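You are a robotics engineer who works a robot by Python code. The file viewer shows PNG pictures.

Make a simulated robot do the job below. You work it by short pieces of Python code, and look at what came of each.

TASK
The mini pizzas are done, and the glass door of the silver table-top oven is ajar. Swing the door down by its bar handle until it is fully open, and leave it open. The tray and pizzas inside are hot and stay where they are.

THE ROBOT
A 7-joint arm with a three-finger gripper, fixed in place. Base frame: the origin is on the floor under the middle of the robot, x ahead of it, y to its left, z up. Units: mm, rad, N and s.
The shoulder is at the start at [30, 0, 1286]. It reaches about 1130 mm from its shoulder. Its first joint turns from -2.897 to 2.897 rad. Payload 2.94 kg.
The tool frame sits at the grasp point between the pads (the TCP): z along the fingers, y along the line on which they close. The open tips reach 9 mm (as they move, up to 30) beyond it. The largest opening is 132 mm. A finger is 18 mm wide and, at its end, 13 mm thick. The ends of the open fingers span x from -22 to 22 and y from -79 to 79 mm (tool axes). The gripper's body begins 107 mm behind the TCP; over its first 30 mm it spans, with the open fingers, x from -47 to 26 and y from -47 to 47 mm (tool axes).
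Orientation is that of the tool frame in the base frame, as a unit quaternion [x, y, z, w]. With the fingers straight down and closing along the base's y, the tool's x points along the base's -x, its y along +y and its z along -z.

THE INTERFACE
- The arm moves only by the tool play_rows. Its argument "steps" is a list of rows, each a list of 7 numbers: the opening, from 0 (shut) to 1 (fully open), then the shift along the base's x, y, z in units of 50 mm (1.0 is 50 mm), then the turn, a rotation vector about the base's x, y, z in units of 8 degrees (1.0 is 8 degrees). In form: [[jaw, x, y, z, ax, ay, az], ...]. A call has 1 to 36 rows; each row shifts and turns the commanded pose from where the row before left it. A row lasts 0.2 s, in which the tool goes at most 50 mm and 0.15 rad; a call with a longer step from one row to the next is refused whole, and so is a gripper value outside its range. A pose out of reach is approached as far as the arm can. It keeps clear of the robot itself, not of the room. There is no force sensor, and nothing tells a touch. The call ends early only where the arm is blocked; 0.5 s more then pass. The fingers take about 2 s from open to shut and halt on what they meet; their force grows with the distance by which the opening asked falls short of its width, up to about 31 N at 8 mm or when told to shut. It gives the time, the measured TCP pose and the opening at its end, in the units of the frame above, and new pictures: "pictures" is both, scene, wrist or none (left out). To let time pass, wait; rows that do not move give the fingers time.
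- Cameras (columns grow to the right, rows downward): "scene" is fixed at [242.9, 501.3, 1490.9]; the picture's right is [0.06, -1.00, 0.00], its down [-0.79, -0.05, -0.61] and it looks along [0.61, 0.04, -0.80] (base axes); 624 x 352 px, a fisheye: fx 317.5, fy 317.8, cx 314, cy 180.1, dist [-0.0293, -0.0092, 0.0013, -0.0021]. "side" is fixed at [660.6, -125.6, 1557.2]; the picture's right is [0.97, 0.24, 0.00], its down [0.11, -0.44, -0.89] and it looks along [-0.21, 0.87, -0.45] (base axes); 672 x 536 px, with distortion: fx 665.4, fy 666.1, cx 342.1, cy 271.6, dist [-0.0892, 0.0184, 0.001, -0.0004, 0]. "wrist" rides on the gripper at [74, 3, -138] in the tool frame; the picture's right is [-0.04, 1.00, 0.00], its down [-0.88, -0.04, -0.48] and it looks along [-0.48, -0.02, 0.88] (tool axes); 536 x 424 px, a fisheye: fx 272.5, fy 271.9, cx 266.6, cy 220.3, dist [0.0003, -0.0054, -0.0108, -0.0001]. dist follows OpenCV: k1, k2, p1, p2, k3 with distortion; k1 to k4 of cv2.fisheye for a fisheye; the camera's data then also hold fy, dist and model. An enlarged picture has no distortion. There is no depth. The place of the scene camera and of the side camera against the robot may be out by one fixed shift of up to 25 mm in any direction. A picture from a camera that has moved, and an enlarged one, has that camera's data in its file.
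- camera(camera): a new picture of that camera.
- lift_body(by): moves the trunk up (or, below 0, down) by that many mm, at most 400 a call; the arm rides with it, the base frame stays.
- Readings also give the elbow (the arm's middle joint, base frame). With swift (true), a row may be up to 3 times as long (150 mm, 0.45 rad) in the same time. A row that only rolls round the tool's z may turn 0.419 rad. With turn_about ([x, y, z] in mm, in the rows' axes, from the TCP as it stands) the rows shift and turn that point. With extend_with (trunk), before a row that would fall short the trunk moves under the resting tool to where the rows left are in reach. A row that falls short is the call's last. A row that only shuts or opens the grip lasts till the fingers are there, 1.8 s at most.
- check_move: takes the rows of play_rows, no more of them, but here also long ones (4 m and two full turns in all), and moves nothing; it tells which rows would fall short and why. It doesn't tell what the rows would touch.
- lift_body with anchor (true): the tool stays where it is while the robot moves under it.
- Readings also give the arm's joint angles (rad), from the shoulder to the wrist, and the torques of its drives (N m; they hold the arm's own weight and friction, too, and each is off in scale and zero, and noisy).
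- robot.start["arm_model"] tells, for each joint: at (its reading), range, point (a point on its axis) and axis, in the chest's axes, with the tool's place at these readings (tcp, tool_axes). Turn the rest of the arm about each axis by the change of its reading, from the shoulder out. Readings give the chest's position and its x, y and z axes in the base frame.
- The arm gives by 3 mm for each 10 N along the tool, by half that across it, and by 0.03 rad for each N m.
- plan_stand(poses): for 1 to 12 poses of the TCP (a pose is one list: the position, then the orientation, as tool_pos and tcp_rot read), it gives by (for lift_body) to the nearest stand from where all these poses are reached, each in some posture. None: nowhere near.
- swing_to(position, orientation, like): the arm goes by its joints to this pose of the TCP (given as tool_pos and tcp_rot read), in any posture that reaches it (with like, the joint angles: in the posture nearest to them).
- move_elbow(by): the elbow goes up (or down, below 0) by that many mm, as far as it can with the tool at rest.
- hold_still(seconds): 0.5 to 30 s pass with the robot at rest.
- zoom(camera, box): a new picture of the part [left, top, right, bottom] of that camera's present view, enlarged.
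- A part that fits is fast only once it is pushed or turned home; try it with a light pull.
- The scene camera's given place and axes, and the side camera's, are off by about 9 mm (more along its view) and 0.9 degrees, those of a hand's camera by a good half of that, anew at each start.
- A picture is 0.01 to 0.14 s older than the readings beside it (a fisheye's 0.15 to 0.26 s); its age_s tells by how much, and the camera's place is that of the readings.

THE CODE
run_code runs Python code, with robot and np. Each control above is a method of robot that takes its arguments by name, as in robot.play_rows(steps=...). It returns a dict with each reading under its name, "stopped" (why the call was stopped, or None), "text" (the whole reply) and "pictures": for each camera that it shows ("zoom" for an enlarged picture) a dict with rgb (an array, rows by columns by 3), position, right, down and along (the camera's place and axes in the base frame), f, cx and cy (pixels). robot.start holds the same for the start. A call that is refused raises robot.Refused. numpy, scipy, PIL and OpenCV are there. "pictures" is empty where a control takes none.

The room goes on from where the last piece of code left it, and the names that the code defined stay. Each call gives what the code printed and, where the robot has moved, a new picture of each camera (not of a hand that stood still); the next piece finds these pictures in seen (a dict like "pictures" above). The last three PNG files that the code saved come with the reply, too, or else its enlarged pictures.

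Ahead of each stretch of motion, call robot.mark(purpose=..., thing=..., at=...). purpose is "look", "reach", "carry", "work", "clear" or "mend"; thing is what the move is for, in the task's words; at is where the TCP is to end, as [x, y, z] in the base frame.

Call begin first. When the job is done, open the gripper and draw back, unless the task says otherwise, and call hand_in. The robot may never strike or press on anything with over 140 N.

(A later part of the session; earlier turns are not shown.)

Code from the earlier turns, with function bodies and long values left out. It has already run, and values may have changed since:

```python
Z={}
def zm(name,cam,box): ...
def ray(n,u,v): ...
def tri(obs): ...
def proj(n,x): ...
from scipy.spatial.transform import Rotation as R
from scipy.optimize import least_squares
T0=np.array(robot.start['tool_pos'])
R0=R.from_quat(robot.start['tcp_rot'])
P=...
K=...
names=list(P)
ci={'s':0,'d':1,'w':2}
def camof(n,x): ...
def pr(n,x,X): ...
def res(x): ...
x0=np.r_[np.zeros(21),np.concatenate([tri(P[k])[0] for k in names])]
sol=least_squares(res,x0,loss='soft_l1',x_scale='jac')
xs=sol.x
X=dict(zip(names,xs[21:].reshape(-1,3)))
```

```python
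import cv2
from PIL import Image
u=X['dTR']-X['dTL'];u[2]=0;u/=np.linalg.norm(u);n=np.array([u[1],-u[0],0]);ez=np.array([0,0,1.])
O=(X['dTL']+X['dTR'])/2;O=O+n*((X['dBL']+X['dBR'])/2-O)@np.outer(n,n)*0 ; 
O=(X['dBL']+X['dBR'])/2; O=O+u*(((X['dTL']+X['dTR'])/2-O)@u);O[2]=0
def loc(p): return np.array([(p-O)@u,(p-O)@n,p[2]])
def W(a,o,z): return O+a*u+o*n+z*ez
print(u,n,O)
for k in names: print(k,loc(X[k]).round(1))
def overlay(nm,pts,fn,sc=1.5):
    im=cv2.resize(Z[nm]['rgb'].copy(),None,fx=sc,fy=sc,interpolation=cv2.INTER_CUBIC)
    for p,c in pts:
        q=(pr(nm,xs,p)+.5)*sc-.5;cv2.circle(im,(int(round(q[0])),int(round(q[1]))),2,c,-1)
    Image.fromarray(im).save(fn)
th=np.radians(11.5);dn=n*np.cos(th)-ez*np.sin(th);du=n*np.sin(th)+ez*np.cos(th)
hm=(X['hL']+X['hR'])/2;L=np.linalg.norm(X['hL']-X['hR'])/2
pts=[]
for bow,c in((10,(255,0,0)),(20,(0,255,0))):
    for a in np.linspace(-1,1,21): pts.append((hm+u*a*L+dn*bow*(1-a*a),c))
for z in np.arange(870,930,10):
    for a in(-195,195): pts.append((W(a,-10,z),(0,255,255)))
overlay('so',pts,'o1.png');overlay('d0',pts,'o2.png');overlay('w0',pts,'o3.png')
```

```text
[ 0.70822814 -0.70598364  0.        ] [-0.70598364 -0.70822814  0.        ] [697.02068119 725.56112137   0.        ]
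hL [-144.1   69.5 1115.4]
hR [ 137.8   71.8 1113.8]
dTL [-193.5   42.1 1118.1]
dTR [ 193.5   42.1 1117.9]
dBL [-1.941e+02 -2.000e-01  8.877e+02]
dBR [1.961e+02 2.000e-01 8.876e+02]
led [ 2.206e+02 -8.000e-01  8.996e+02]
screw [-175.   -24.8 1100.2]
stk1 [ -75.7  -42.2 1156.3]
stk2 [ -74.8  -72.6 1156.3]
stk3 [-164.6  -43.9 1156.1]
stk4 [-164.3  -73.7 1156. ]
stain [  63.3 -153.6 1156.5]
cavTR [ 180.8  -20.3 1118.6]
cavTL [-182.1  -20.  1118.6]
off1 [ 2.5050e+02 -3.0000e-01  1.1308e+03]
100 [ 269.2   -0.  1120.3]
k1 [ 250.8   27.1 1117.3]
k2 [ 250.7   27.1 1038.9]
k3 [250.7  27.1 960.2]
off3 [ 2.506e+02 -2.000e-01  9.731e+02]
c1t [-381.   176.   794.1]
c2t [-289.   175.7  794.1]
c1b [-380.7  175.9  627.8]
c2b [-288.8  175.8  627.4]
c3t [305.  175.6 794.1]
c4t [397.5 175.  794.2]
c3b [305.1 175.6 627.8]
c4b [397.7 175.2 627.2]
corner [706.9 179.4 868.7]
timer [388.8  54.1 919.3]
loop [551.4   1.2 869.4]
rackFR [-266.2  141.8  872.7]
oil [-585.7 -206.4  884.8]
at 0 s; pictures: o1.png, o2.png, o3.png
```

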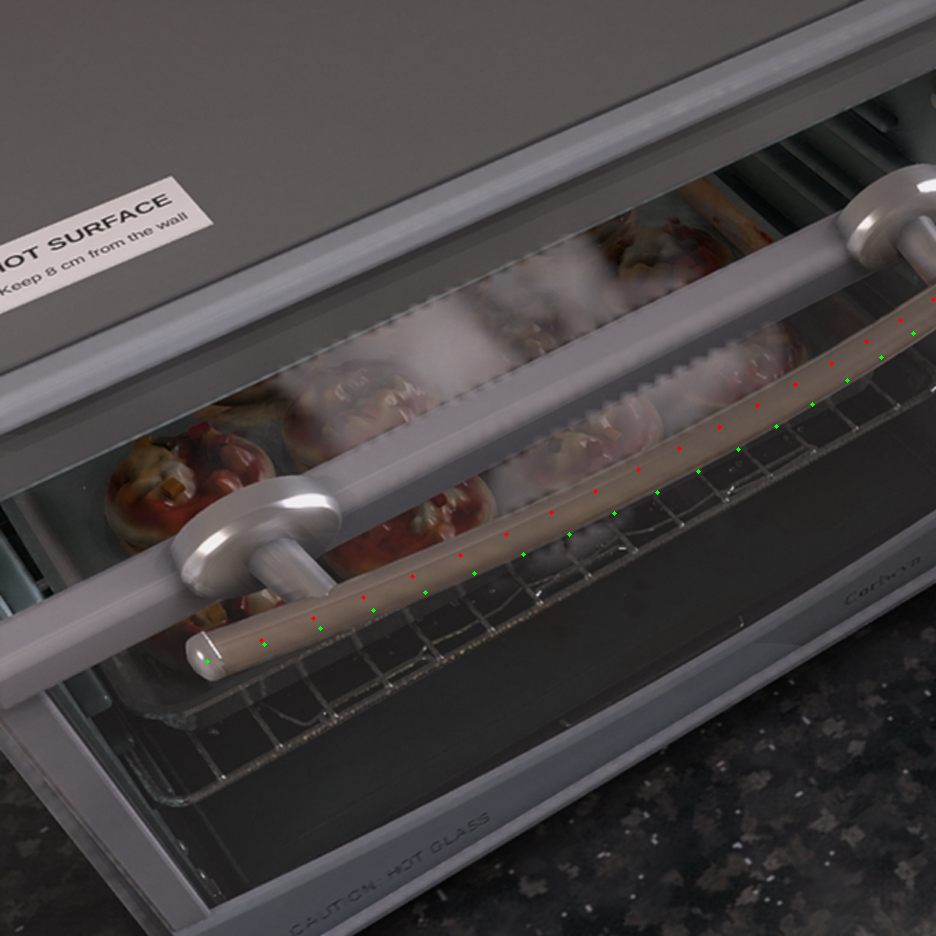

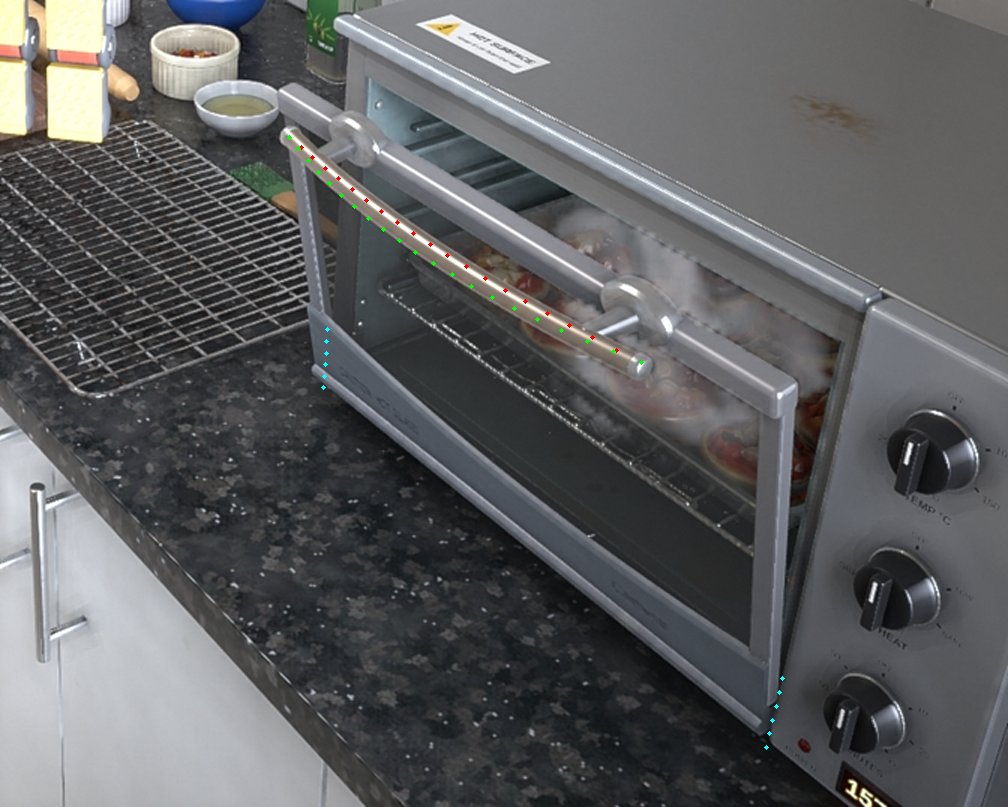

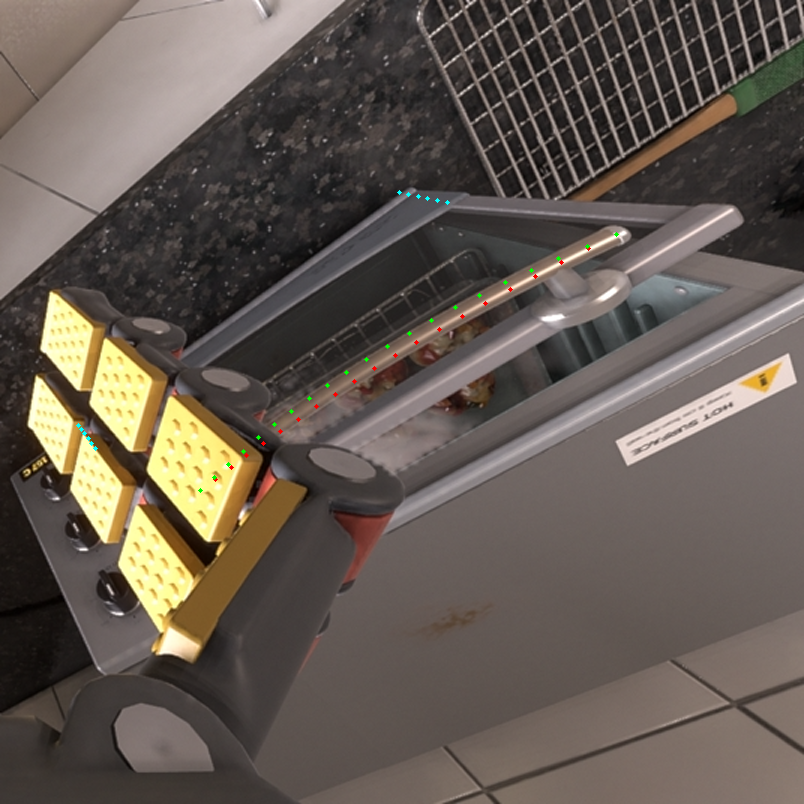

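```python
from scipy.spatial.transform import Slerp
def hand(phi,delta=2.2):
    f=np.radians(phi);z=-(np.sin(f)*n+np.cos(f)*ez);x=-u;y=np.cross(z,x)
    return R.from_matrix(np.c_[x,y,z])*R.from_euler('y',delta,degrees=True)
bar=W(0,83.8,1112);H=W(0,-10,895)
phi0=13.0
Rg=hand(phi0);print(Rg.as_matrix().round(3),Rg.apply([0,0,1])@u)
ZB=15
Pg=bar-Rg.apply([0,0,ZB]);Ppre=Pg-Rg.apply([0,0,65])
def rows(p0,r0,poses):
    out=[]
    for j,p,r in poses:
        out.append([float(j)]+list(map(float,(p-p0)/50))+list(map(float,(r*r0.inv()).as_rotvec()/np.radians(8))));p0,r0=p,r
    return out
def ease(N):
    t=np.arange(1,N+1)/N;return 0.5-0.5*np.cos(np.pi*t)
sl=Slerp([0,1],R.concatenate([R0,Rg]))
C=Ppre-Rg.apply([0,0,90])
JO=34/132
app=[(JO,(1-s)**2*T0+2*s*(1-s)*C+s*s*Ppre,sl(s)) for s in (np.arange(1,17)/16)]
# even pace along the curve
ss=np.linspace(0,1,400);cur=np.array([(1-s)**2*T0+2*s*(1-s)*C+s*s*Ppre for s in ss]);ln=np.r_[0,np.cumsum(np.linalg.norm(np.diff(cur,axis=0),axis=1))]
app=[]
for e in ease(15):
    s=np.interp(e*ln[-1],ln,ss);app.append((JO,(1-s)**2*T0+2*s*(1-s)*C+s*s*Ppre,sl(min(1,e))))
ra=rows(T0,R0,app);print(np.round(ra,2));print(Pg,Ppre)
axis=np.cross(ez,n)
def swing(p,r,H,d):
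    Q=R.from_rotvec(axis*np.radians(d));return H+Q.apply(p-H),Q*r
sw=[(0,)+swing(Pg,Rg,H,d) for d in np.linspace(0,80,17)]
print(sw[-1][1],loc(sw[-1][1]),sw[-1][2].as_matrix().round(2))
print(robot.check_move(steps=rows(T0,R0,app+sw))['text'])
```

```text
[[-0.714  0.688  0.132]
 [ 0.699  0.69   0.186]
 [ 0.037  0.225 -0.974]] -0.03838780908751997
[[ 0.26  0.02  0.09 -0.01  0.02 -0.   -0.06]
 [ 0.26  0.07  0.26 -0.04  0.05 -0.01 -0.18]
 [ 0.26  0.12  0.42 -0.07  0.09 -0.02 -0.29]
 [ 0.26  0.16  0.57 -0.1   0.12 -0.03 -0.39]
 [ 0.26  0.19  0.68 -0.13  0.14 -0.03 -0.47]
 [ 0.26  0.21  0.77 -0.16  0.16 -0.04 -0.53]
 [ 0.26  0.23  0.82 -0.19  0.17 -0.04 -0.57]
 [ 0.26  0.23  0.83 -0.22  0.17 -0.04 -0.58]
 [ 0.26  0.23  0.8  -0.26  0.17 -0.04 -0.57]
 [ 0.26  0.21  0.73 -0.29  0.16 -0.04 -0.53]
 [ 0.26  0.19  0.61 -0.33  0.14 -0.03 -0.47]
 [ 0.26  0.15  0.46 -0.35  0.12 -0.03 -0.39]
 [ 0.26  0.1   0.27 -0.34  0.09 -0.02 -0.29]
 [ 0.26  0.05  0.11 -0.25  0.05 -0.01 -0.18]
 [ 0.26  0.01  0.02 -0.09  0.02 -0.   -0.06]]
[ 635.8866414   663.41709715 1126.60477809] [ 627.3386617   651.30757099 1189.89214981]
[531.55065722 558.74940255 839.52222662] [5.75817136e-01 2.34959883e+02 8.39522227e+02] [[-0.73 -0.04  0.68]
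 [ 0.68 -0.04  0.73]
 [-0.    1.    0.05]]
every row is in reach
at 0 s; pictures: scene, wrist, side
```

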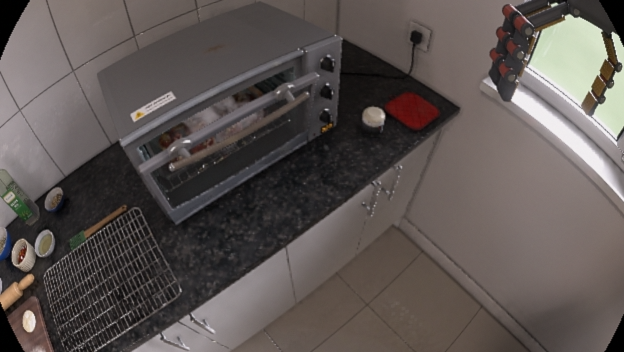

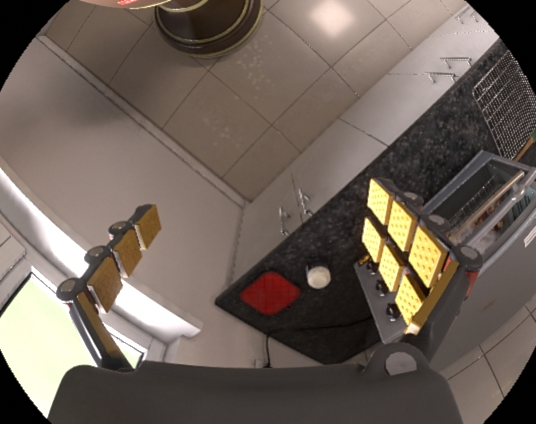

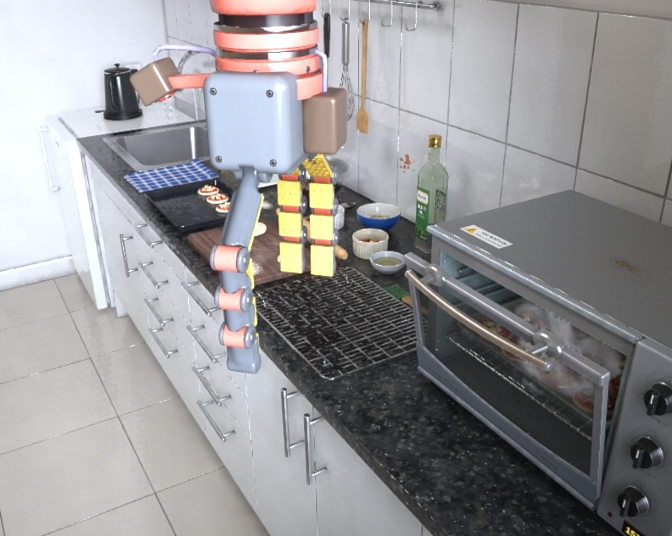

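```python
robot.mark(purpose='reach',thing='bar handle of the oven door',at=Pg.round(1).tolist())
r=robot.play_rows(steps=ra);print(r['text'])
cp,cr=app[-1][1],app[-1][2]
def zm2(name,cam,box):
    z=robot.zoom(camera=cam,box=box);Z[name]=z['pictures']['zoom']
zm2('wA','wrist',[180,120,360,320])
zm2('dA','side',[400,180,600,400])
print({a:(b if a!='rgb' else b.shape) for a,b in Z['wA'].items()})
```

```text
clock: 4.3
tool_pos: [627.4, 649.1, 1190.8]
tcp_rot: [0.375, 0.92, 0.11, 0.027]
grip_width: 34.3
joint angles: [-0.819, 0.923, 0.171, 0.642, 0.03, 1.171, 1.585]
joint torques: [0.05, -43.64, -28.15, -14.58, 0.04, -0.56, 0.09]
elbow: [301.8, 289.4, 1487.2]
joints allow a turn about the tool's z of: [1.396, -4.538]
trunk travel left (down, up): [-350.0, 190.0]
chest position: [5.5, 6.3, 1284.6]
chest axes: [[1.0, 0.0, -0.0049], [0.0, 1.0, -0.0056], [0.0049, 0.0056, 1.0]]
{'position': array([ 557.3,  677.6, 1328.1]), 'right': array([0.7152, 0.6632, 0.2205]), 'down': array([ 0.5403, -0.7248,  0.4274]), 'along': array([ 0.4433, -0.1866, -0.8768]), 'f': 666.1, 'cx': 258.0, 'cy': 268.8, 'age_s': 0.258, 'rgb': (536, 536, 3)}
at 4 s; pictures: scene, wrist, side, 029_zoom.png, 030_zoom.png
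```

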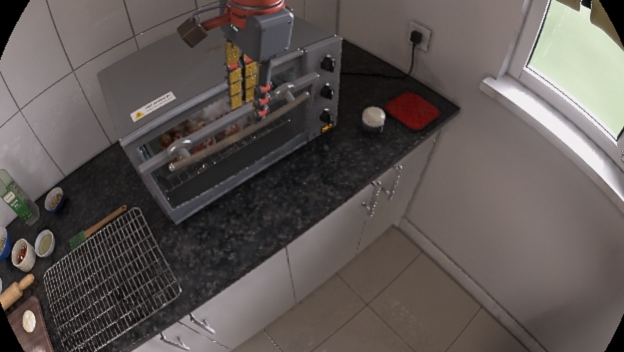

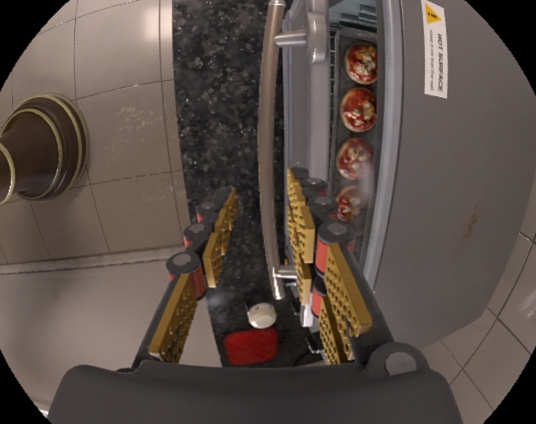

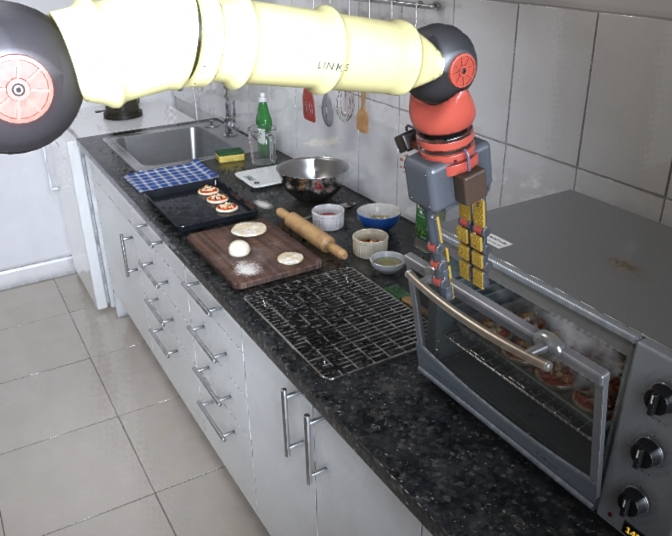

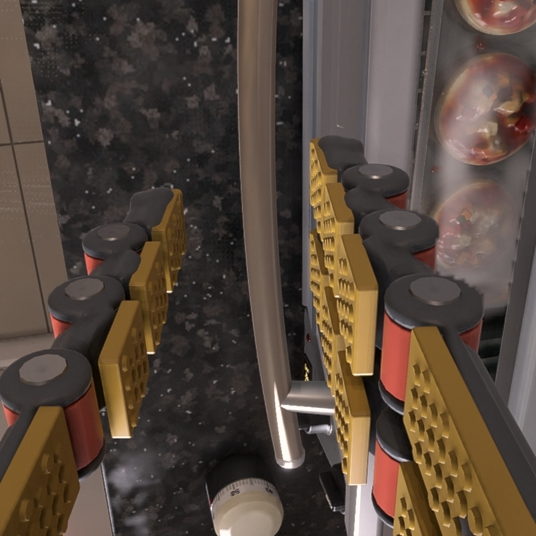

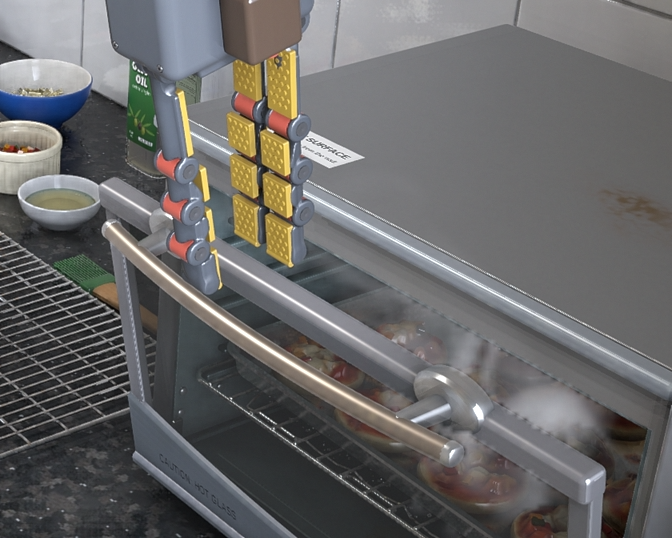

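```python
def store(name,r):
    Z[name]['T']=np.array(r['tool_pos']);Z[name]['R']=R.from_quat(r['tcp_rot'])
store('wA',r)
def camof(nm,x):
    c=Z[nm];i=ci[nm[0]];dp=x[6*i:6*i+3];dv=x[6*i+3:6*i+6]
    if i==2 and 'R' in c:
        Q=c['R']*R0.inv();dp=Q.apply(dp);dv=Q.apply(dv)
    p=c['position']+dp+(x[18:21] if i<2 else 0)
    return p,R.from_rotvec(dv).apply(np.array([c['right'],c['down'],c['along']]))
T1=np.array(r['tool_pos']);R1=R.from_quat(r['tcp_rot'])
print((R1*cr.inv()).as_rotvec(),T1-cp)
pts=[(hm+u*a*L+dn*13.5*(1-a*a),(0,255,0)) for a in np.linspace(-1,1,21)]
pts+=[(W(a,42,1118),(0,255,255)) for a in np.linspace(-193,193,21)]
pts+=[(T1+R1.apply(t),(255,0,0)) for t in[(22,17,30),(4,17,30),(-4,17,30),(-22,17,30),(9,-17,30),(-9,-17,30),(0,0,80)]]
overlay('wA',pts,'o1.png');overlay('dA',pts,'o2.png')
zm2('sA','scene',[200,40,310,150]);overlay('sA',pts,'o3.png')
print(R1.inv().apply(bar-T1))
```

```text
[-0.00489183 -0.00162973  0.00486018] [ 0.0613383  -2.20757099  0.90785019]
[ 1.82188831  1.4925196  81.27789384]
at 4 s; pictures: o1.png, o2.png, o3.png
```

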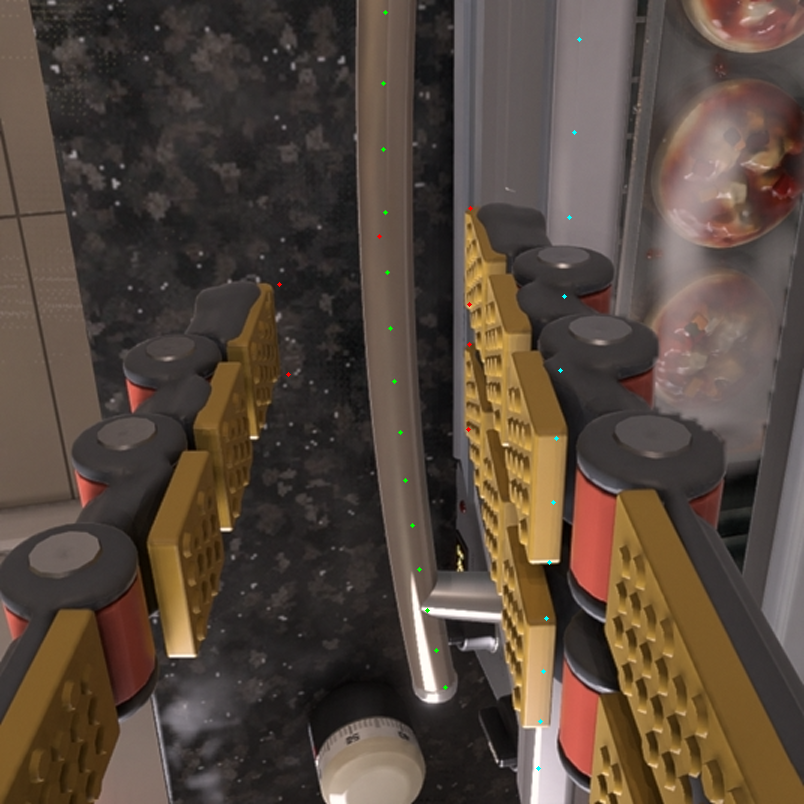

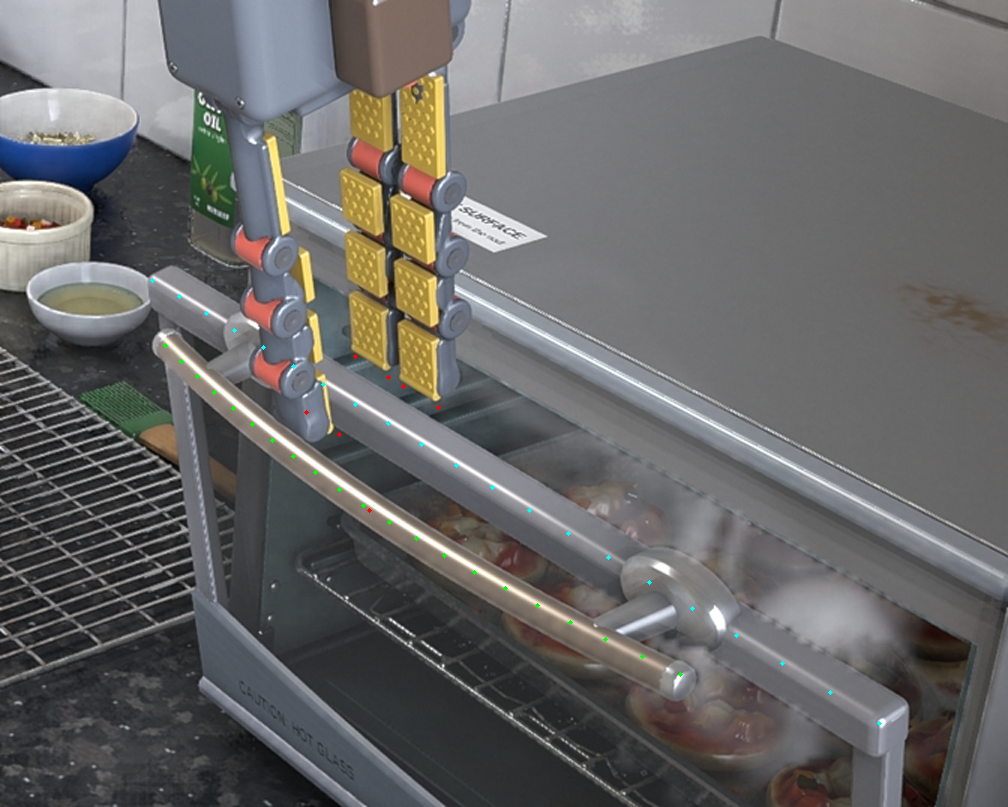

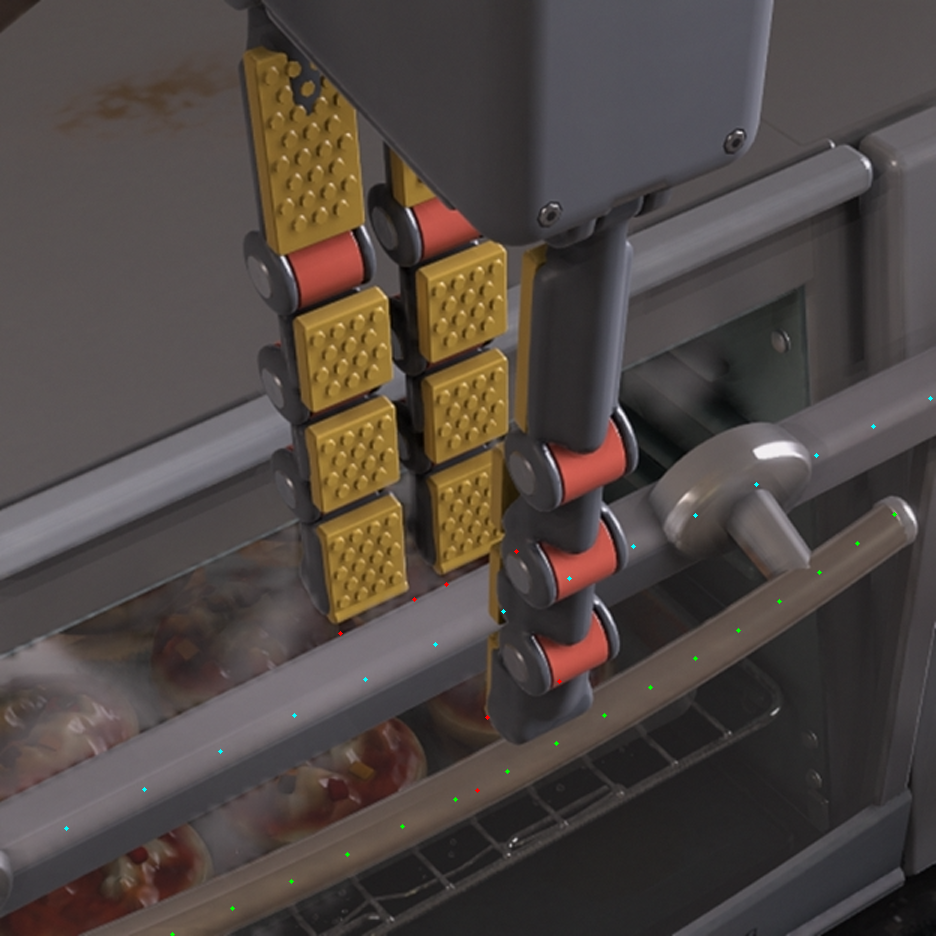

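```python
d=R1.apply([0,1.5,81.3-13])
tgt=cp+d
robot.mark(purpose='reach',thing='bar handle of the oven door',at=(T1+d).round(1).tolist())
poses=[(JO,cp+d*e,cr) for e in ease(6)]+[(JO,tgt,cr),(0,tgt,cr)]
r=robot.play_rows(steps=rows(cp,cr,poses));print(r['text']);cp=tgt
zm2('wB','wrist',[180,120,360,320]);store('wB',r)
zm2('dB','side',[420,250,540,370])
zm2('sB','scene',[205,70,295,160])
T1=np.array(r['tool_pos']);R1=R.from_quat(r['tcp_rot']);print(T1-cp,R1.inv().apply(bar-T1))
```

```text
clock: 7.0
tool_pos: [635.3, 662.9, 1124.2]
tcp_rot: [0.379, 0.918, 0.109, 0.027]
grip_width: 12.2
joint angles: [-0.822, 1.037, 0.166, 0.583, 0.028, 1.124, 1.597]
joint torques: [0.03, -46.56, -28.16, -14.33, 0.17, -0.47, -0.03]
elbow: [314.6, 302.1, 1443.5]
joints allow a turn about the tool's z of: [1.396, -4.538]
trunk travel left (down, up): [-350.0, 190.0]
chest position: [6.6, 8.0, 1285.4]
chest axes: [[1.0, 0.0, -0.0053], [0.0, 1.0, -0.0062], [0.0053, 0.0062, 1.0]]
[-2.09411379 -1.89199071  0.52112913] [ 0.10307654  1.35412093 12.82623166]
at 7 s; pictures: scene, wrist, side, 034_zoom.png, 035_zoom.png, 036_zoom.png
```

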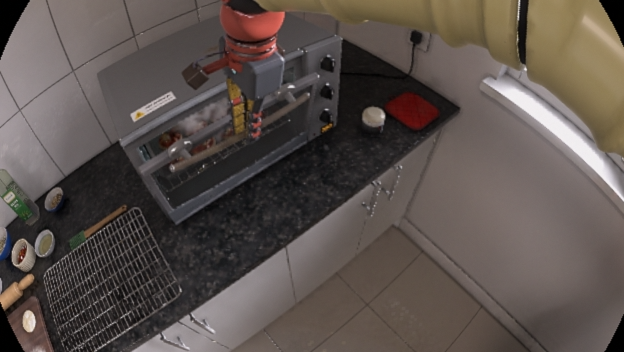

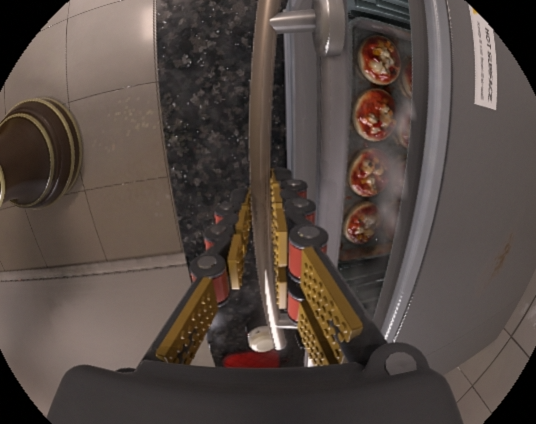

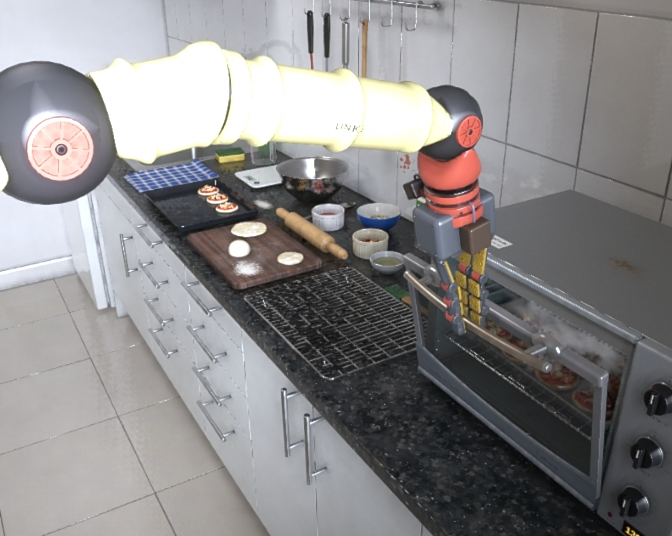

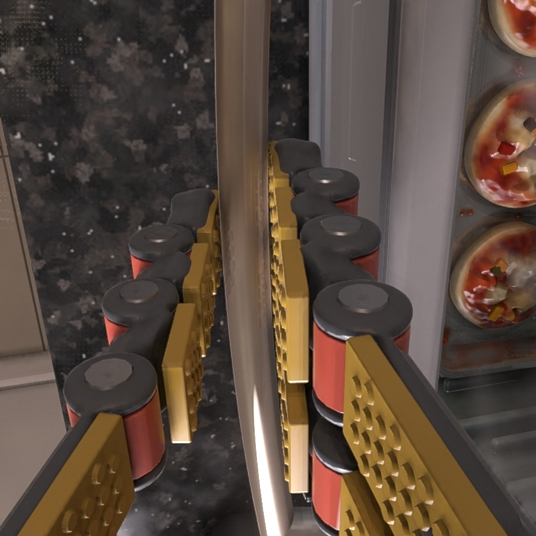

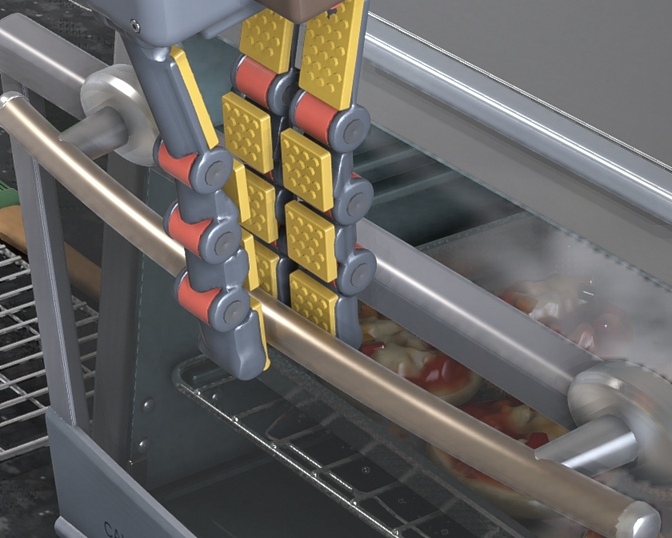

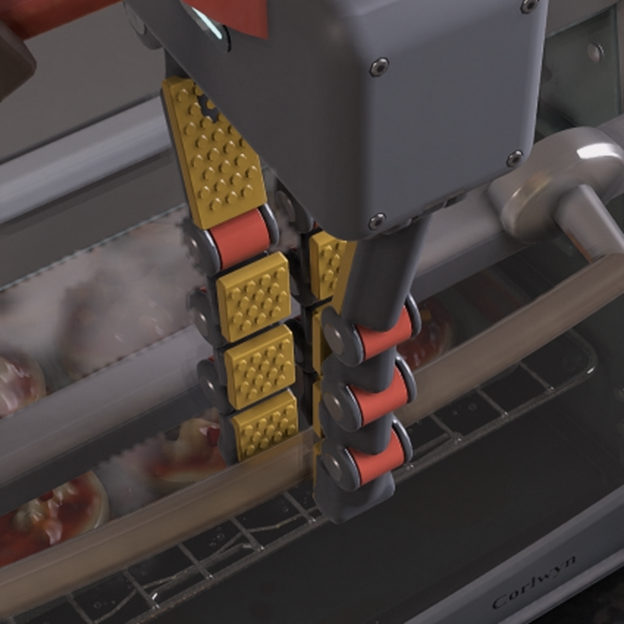

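```python
Tg,Rgm=T1.copy(),R1
cpg,crg=cp.copy(),cr
off=cp-T1
def prof(N,ramp=3):
    v=np.ones(N)
    for i in range(ramp):
        v[i]=v[-1-i]=(i+1)/(ramp+1)
    return np.cumsum(v)/v.sum()
poses=[]
for e in prof(11):
    p,q=swing(T1,cr,H,30*e);poses.append((0,p+off,q))
robot.mark(purpose='work',thing='glass door of the oven, by its bar handle',at=swing(T1,cr,H,30)[0].round(1).tolist())
r=robot.play_rows(steps=rows(cp,cr,poses));print(r['text']);cp,cr=poses[-1][1:]
T1=np.array(r['tool_pos']);R1=R.from_quat(r['tcp_rot']);print(T1-cp,(R1*cr.inv()).as_rotvec())
zm2('dC','side',[330,270,630,536])
zm2('sC','scene',[130,80,350,250])
zm2('wC','wrist',[180,120,360,320]);store('wC',r)
```

```text
clock: 9.8
tool_pos: [562.9, 590.5, 1044.8]
tcp_rot: [0.35, 0.861, 0.347, 0.127]
grip_width: 12.2
joint angles: [-0.836, 0.365, 0.785, 1.271, 0.024, -0.04, 1.585]
joint torques: [-0.46, -33.74, -24.67, -12.4, 0.19, -1.6, -0.01]
elbow: [233.4, 226.2, 1528.0]
joints allow a turn about the tool's z of: [4.189, -6.283]
trunk travel left (down, up): [-350.0, 190.0]
chest position: [4.2, 5.1, 1265.2]
chest axes: [[1.0, 0.0, -0.0039], [0.0, 1.0, -0.0044], [0.0039, 0.0044, 1.0]]
[-2.85308332 -2.42319534  0.80418693] [ 0.00142239 -0.00670435 -0.00511469]
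at 10 s; pictures: scene, wrist, side, 039_zoom.png, 040_zoom.png, 041_zoom.png
```

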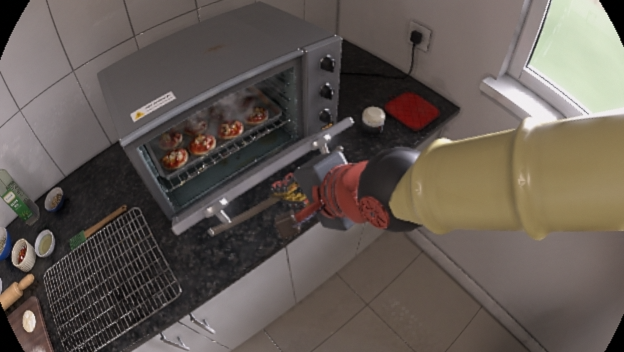

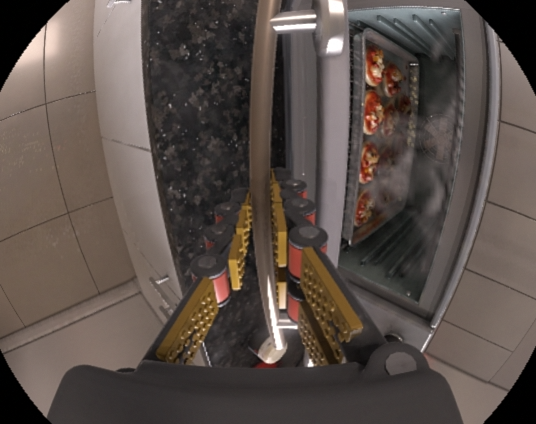

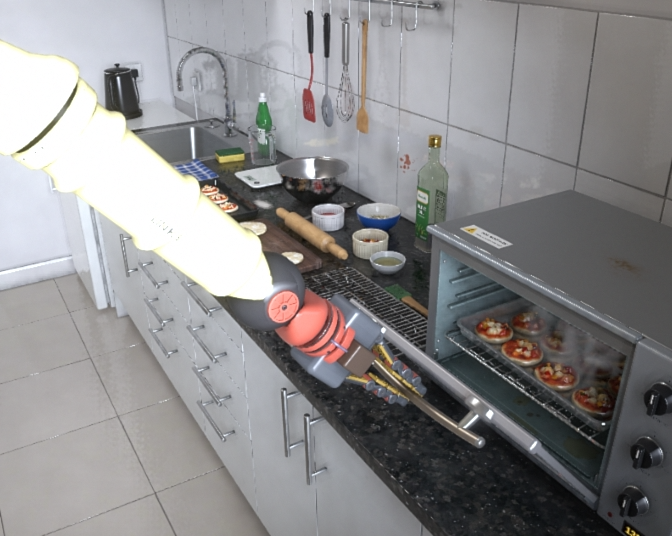

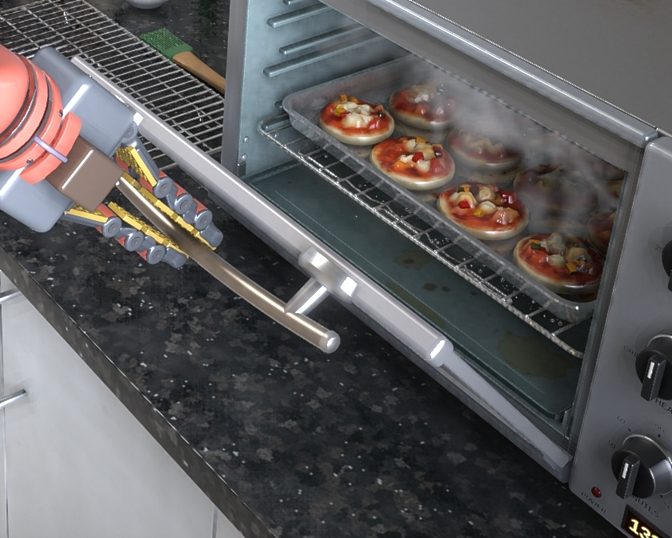

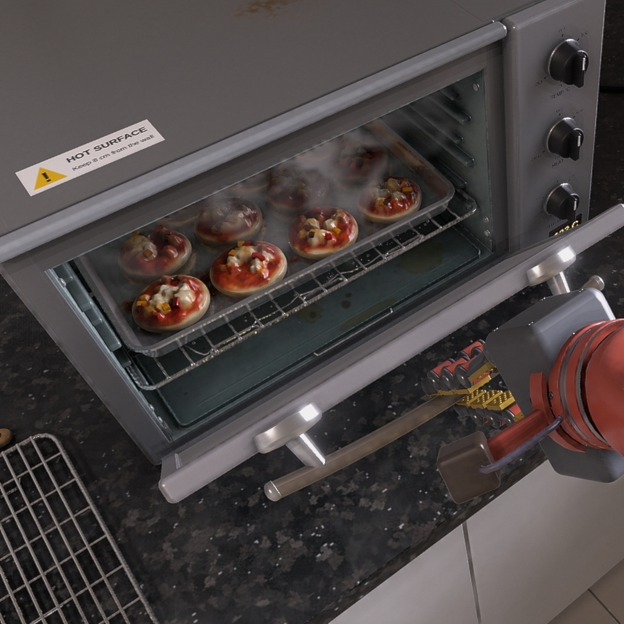

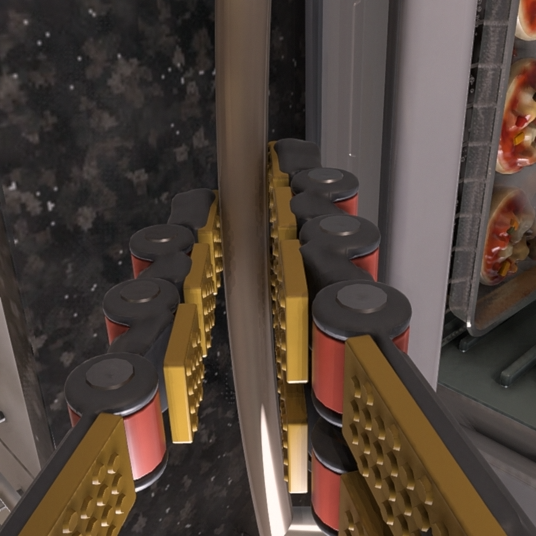

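```python
zm2('sC1','scene',[160,190,240,250])
zm2('dC1','side',[440,390,560,486])
zm2('sC2','scene',[300,105,370,175])
for k in('hL','hR','dTL','dTR','dBL','dBR'):
    p=swing(X[k],cr,H,30)[0]
    print(k,[(nm,pr(nm,xs,p).round(0).tolist()) for nm in('sC1','sC2','dC1')])
pts=[(swing(X[k],cr,H,30)[0],(255,0,0)) for k in('hL','hR','dTL','dTR','dBL','dBR')]
overlay('sC1',pts,'o1.png');overlay('dC1',pts,'o2.png');overlay('sC2',pts,'o3.png')
```

```text
hL [('sC1', [406.0, 374.0]), ('sC2', [-649.0, 1009.0]), ('dC1', [-474.0, -322.0])]
hR [('sC1', [1278.0, -177.0]), ('sC2', [344.0, 381.0]), ('dC1', [224.0, 279.0])]
dTL [('sC1', [143.0, 400.0]), ('sC2', [-949.0, 1038.0]), ('dC1', [-499.0, -469.0])]
dTR [('sC1', [1364.0, -351.0]), ('sC2', [441.0, 184.0]), ('dC1', [507.0, 325.0])]
dBL [('sC1', [146.0, 333.0]), ('sC2', [-945.0, 962.0]), ('dC1', [-105.0, -110.0])]
dBR [('sC1', [1061.0, -216.0]), ('sC2', [96.0, 337.0]), ('dC1', [872.0, 678.0])]
at 10 s; pictures: o1.png, o2.png, o3.png
```

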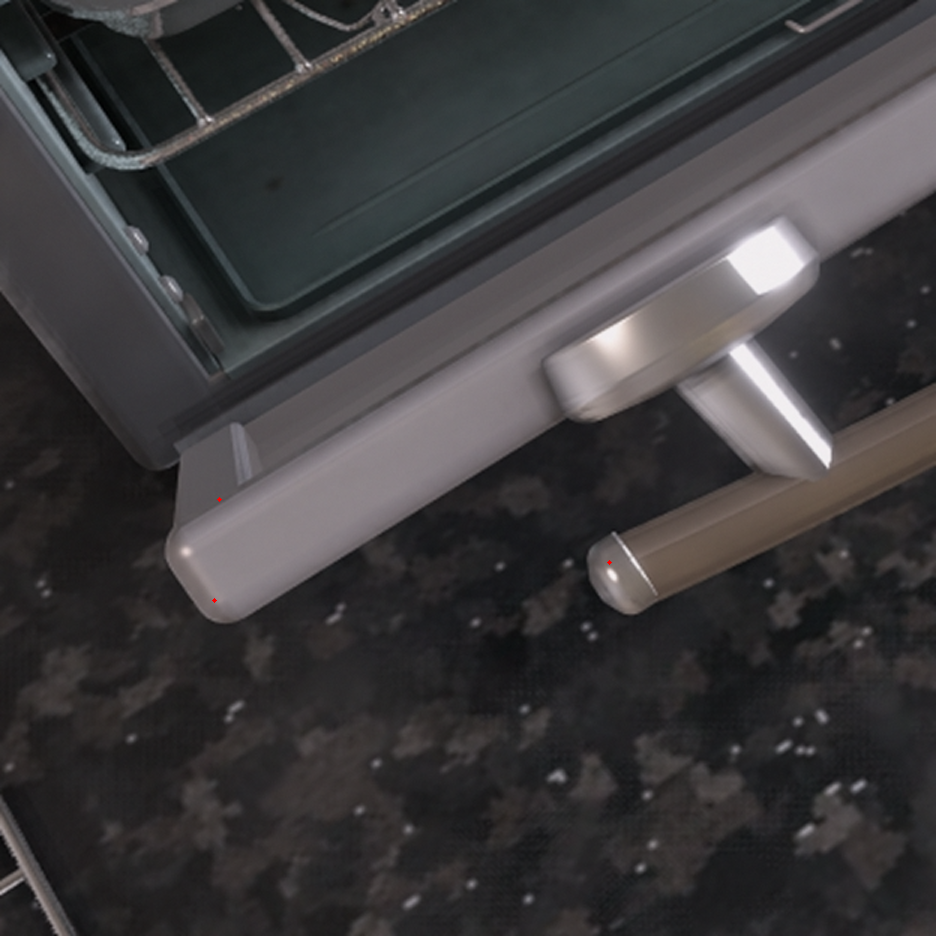

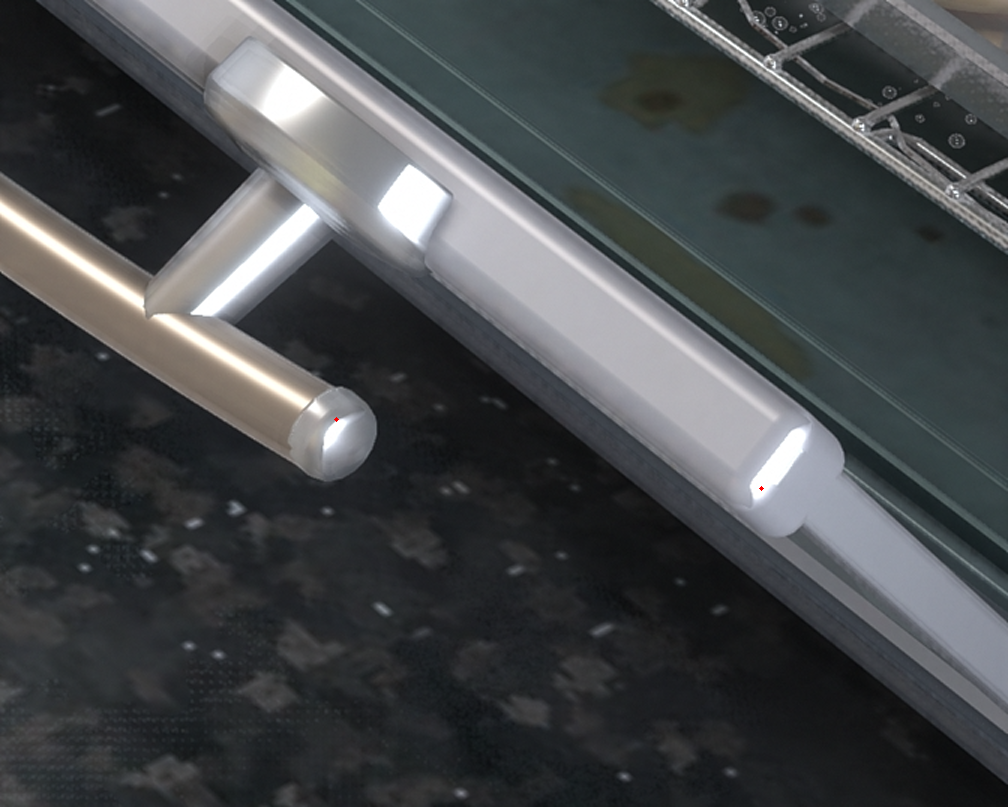

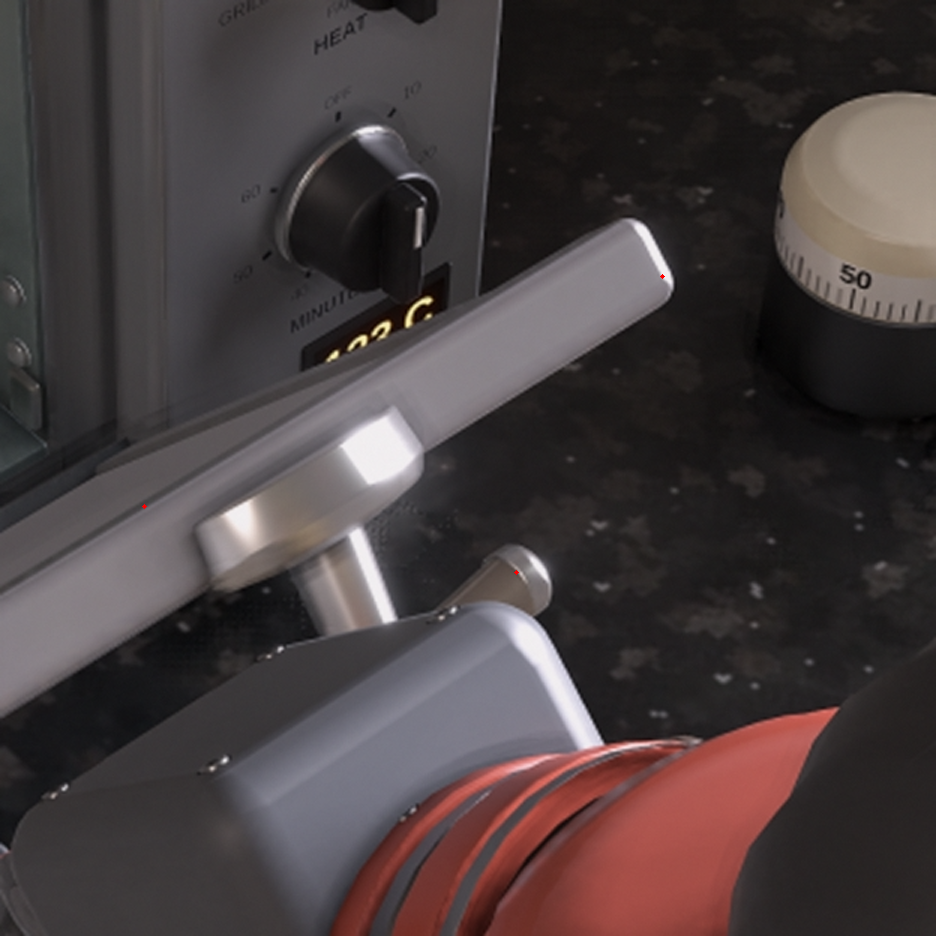

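```python
poses=[]
for e in prof(15):
    p,q=swing(Tg,crg,H,30+44*e);poses.append((0,p+off,q))
rr=rows(cp,cr,poses)
ck=robot.check_move(steps=rr)['text'];print(ck)
if 'every row is in reach' in ck:
    robot.mark(purpose='work',thing='glass door of the oven, by its bar handle',at=(poses[-1][1]-off).round(1).tolist())
    r=robot.play_rows(steps=rr);print(r['text']);cp,cr=poses[-1][1:]
    T1=np.array(r['tool_pos']);R1=R.from_quat(r['tcp_rot']);print(T1-cp,(R1*cr.inv()).as_rotvec())
    zm2('dD','side',[330,330,630,536])
    zm2('sD','scene',[150,110,380,300])
    zm2('wD','wrist',[180,120,360,320]);store('wD',r)
```

```text
every row is in reach
clock: 13.0
tool_pos: [527.3, 553.8, 863.2]
tcp_rot: [0.266, 0.675, 0.642, 0.251]
grip_width: 12.2
joint angles: [-0.848, 0.866, 1.143, 0.949, 0.024, -1.342, 1.569]
joint torques: [-1.57, -39.21, -21.82, -10.39, -0.86, -3.04, 0.13]
elbow: [263.0, 265.9, 1278.1]
joints allow a turn about the tool's z of: [1.396, -4.538]
trunk travel left (down, up): [-330.0, 210.0]
chest position: [4.0, 4.9, 1265.1]
chest axes: [[1.0, -0.0001, -0.0038], [0.0001, 1.0, -0.0042], [0.0038, 0.0042, 1.0]]
[-4.64254138 -5.20516116 -0.29729272] [ 0.00131513 -0.00028973 -0.00275551]
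at 13 s; pictures: scene, wrist, side, 048_zoom.png, 049_zoom.png, 050_zoom.png
```

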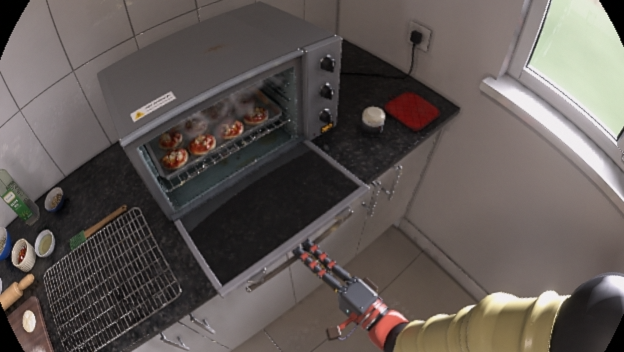

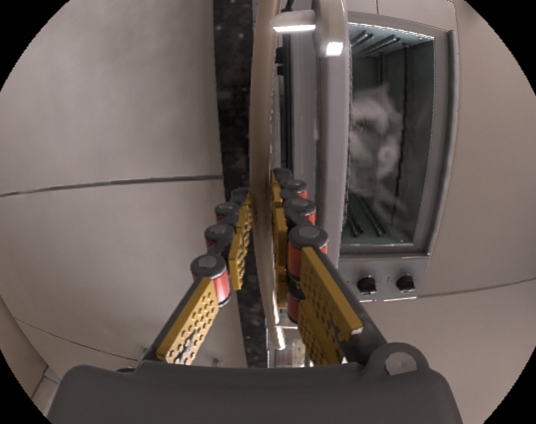

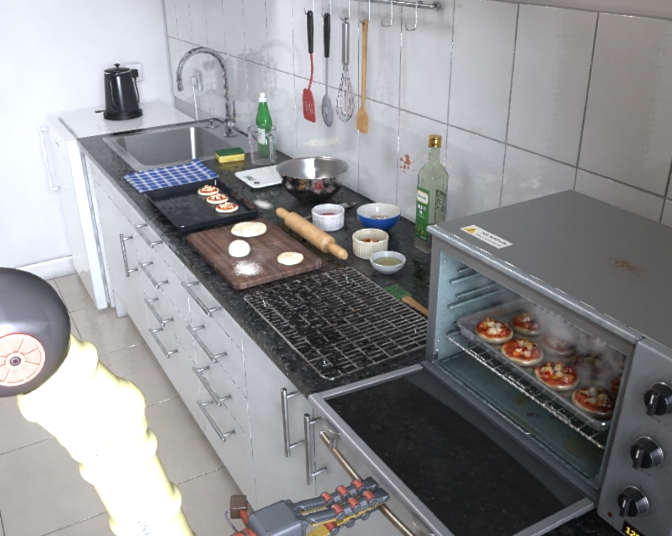

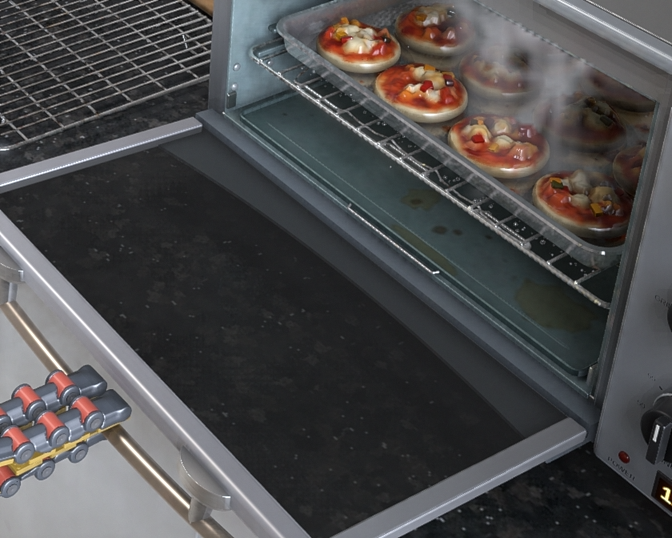

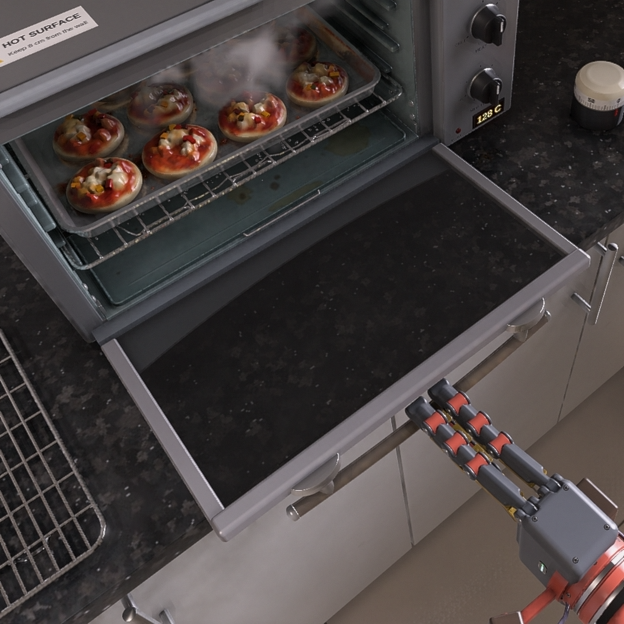

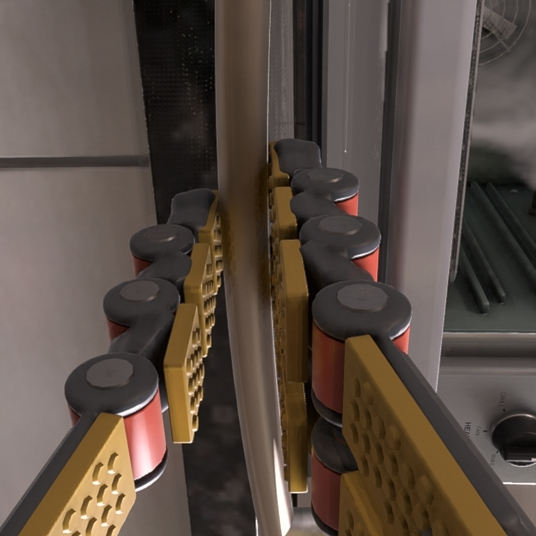

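```python
zm2('sD1','scene',[165,205,265,305])
zm2('dD1','side',[300,345,440,457])
zm2('sD2','scene',[295,130,380,215])
```

```text
at 13 s; pictures: 052_zoom.png, 053_zoom.png, 054_zoom.png
```

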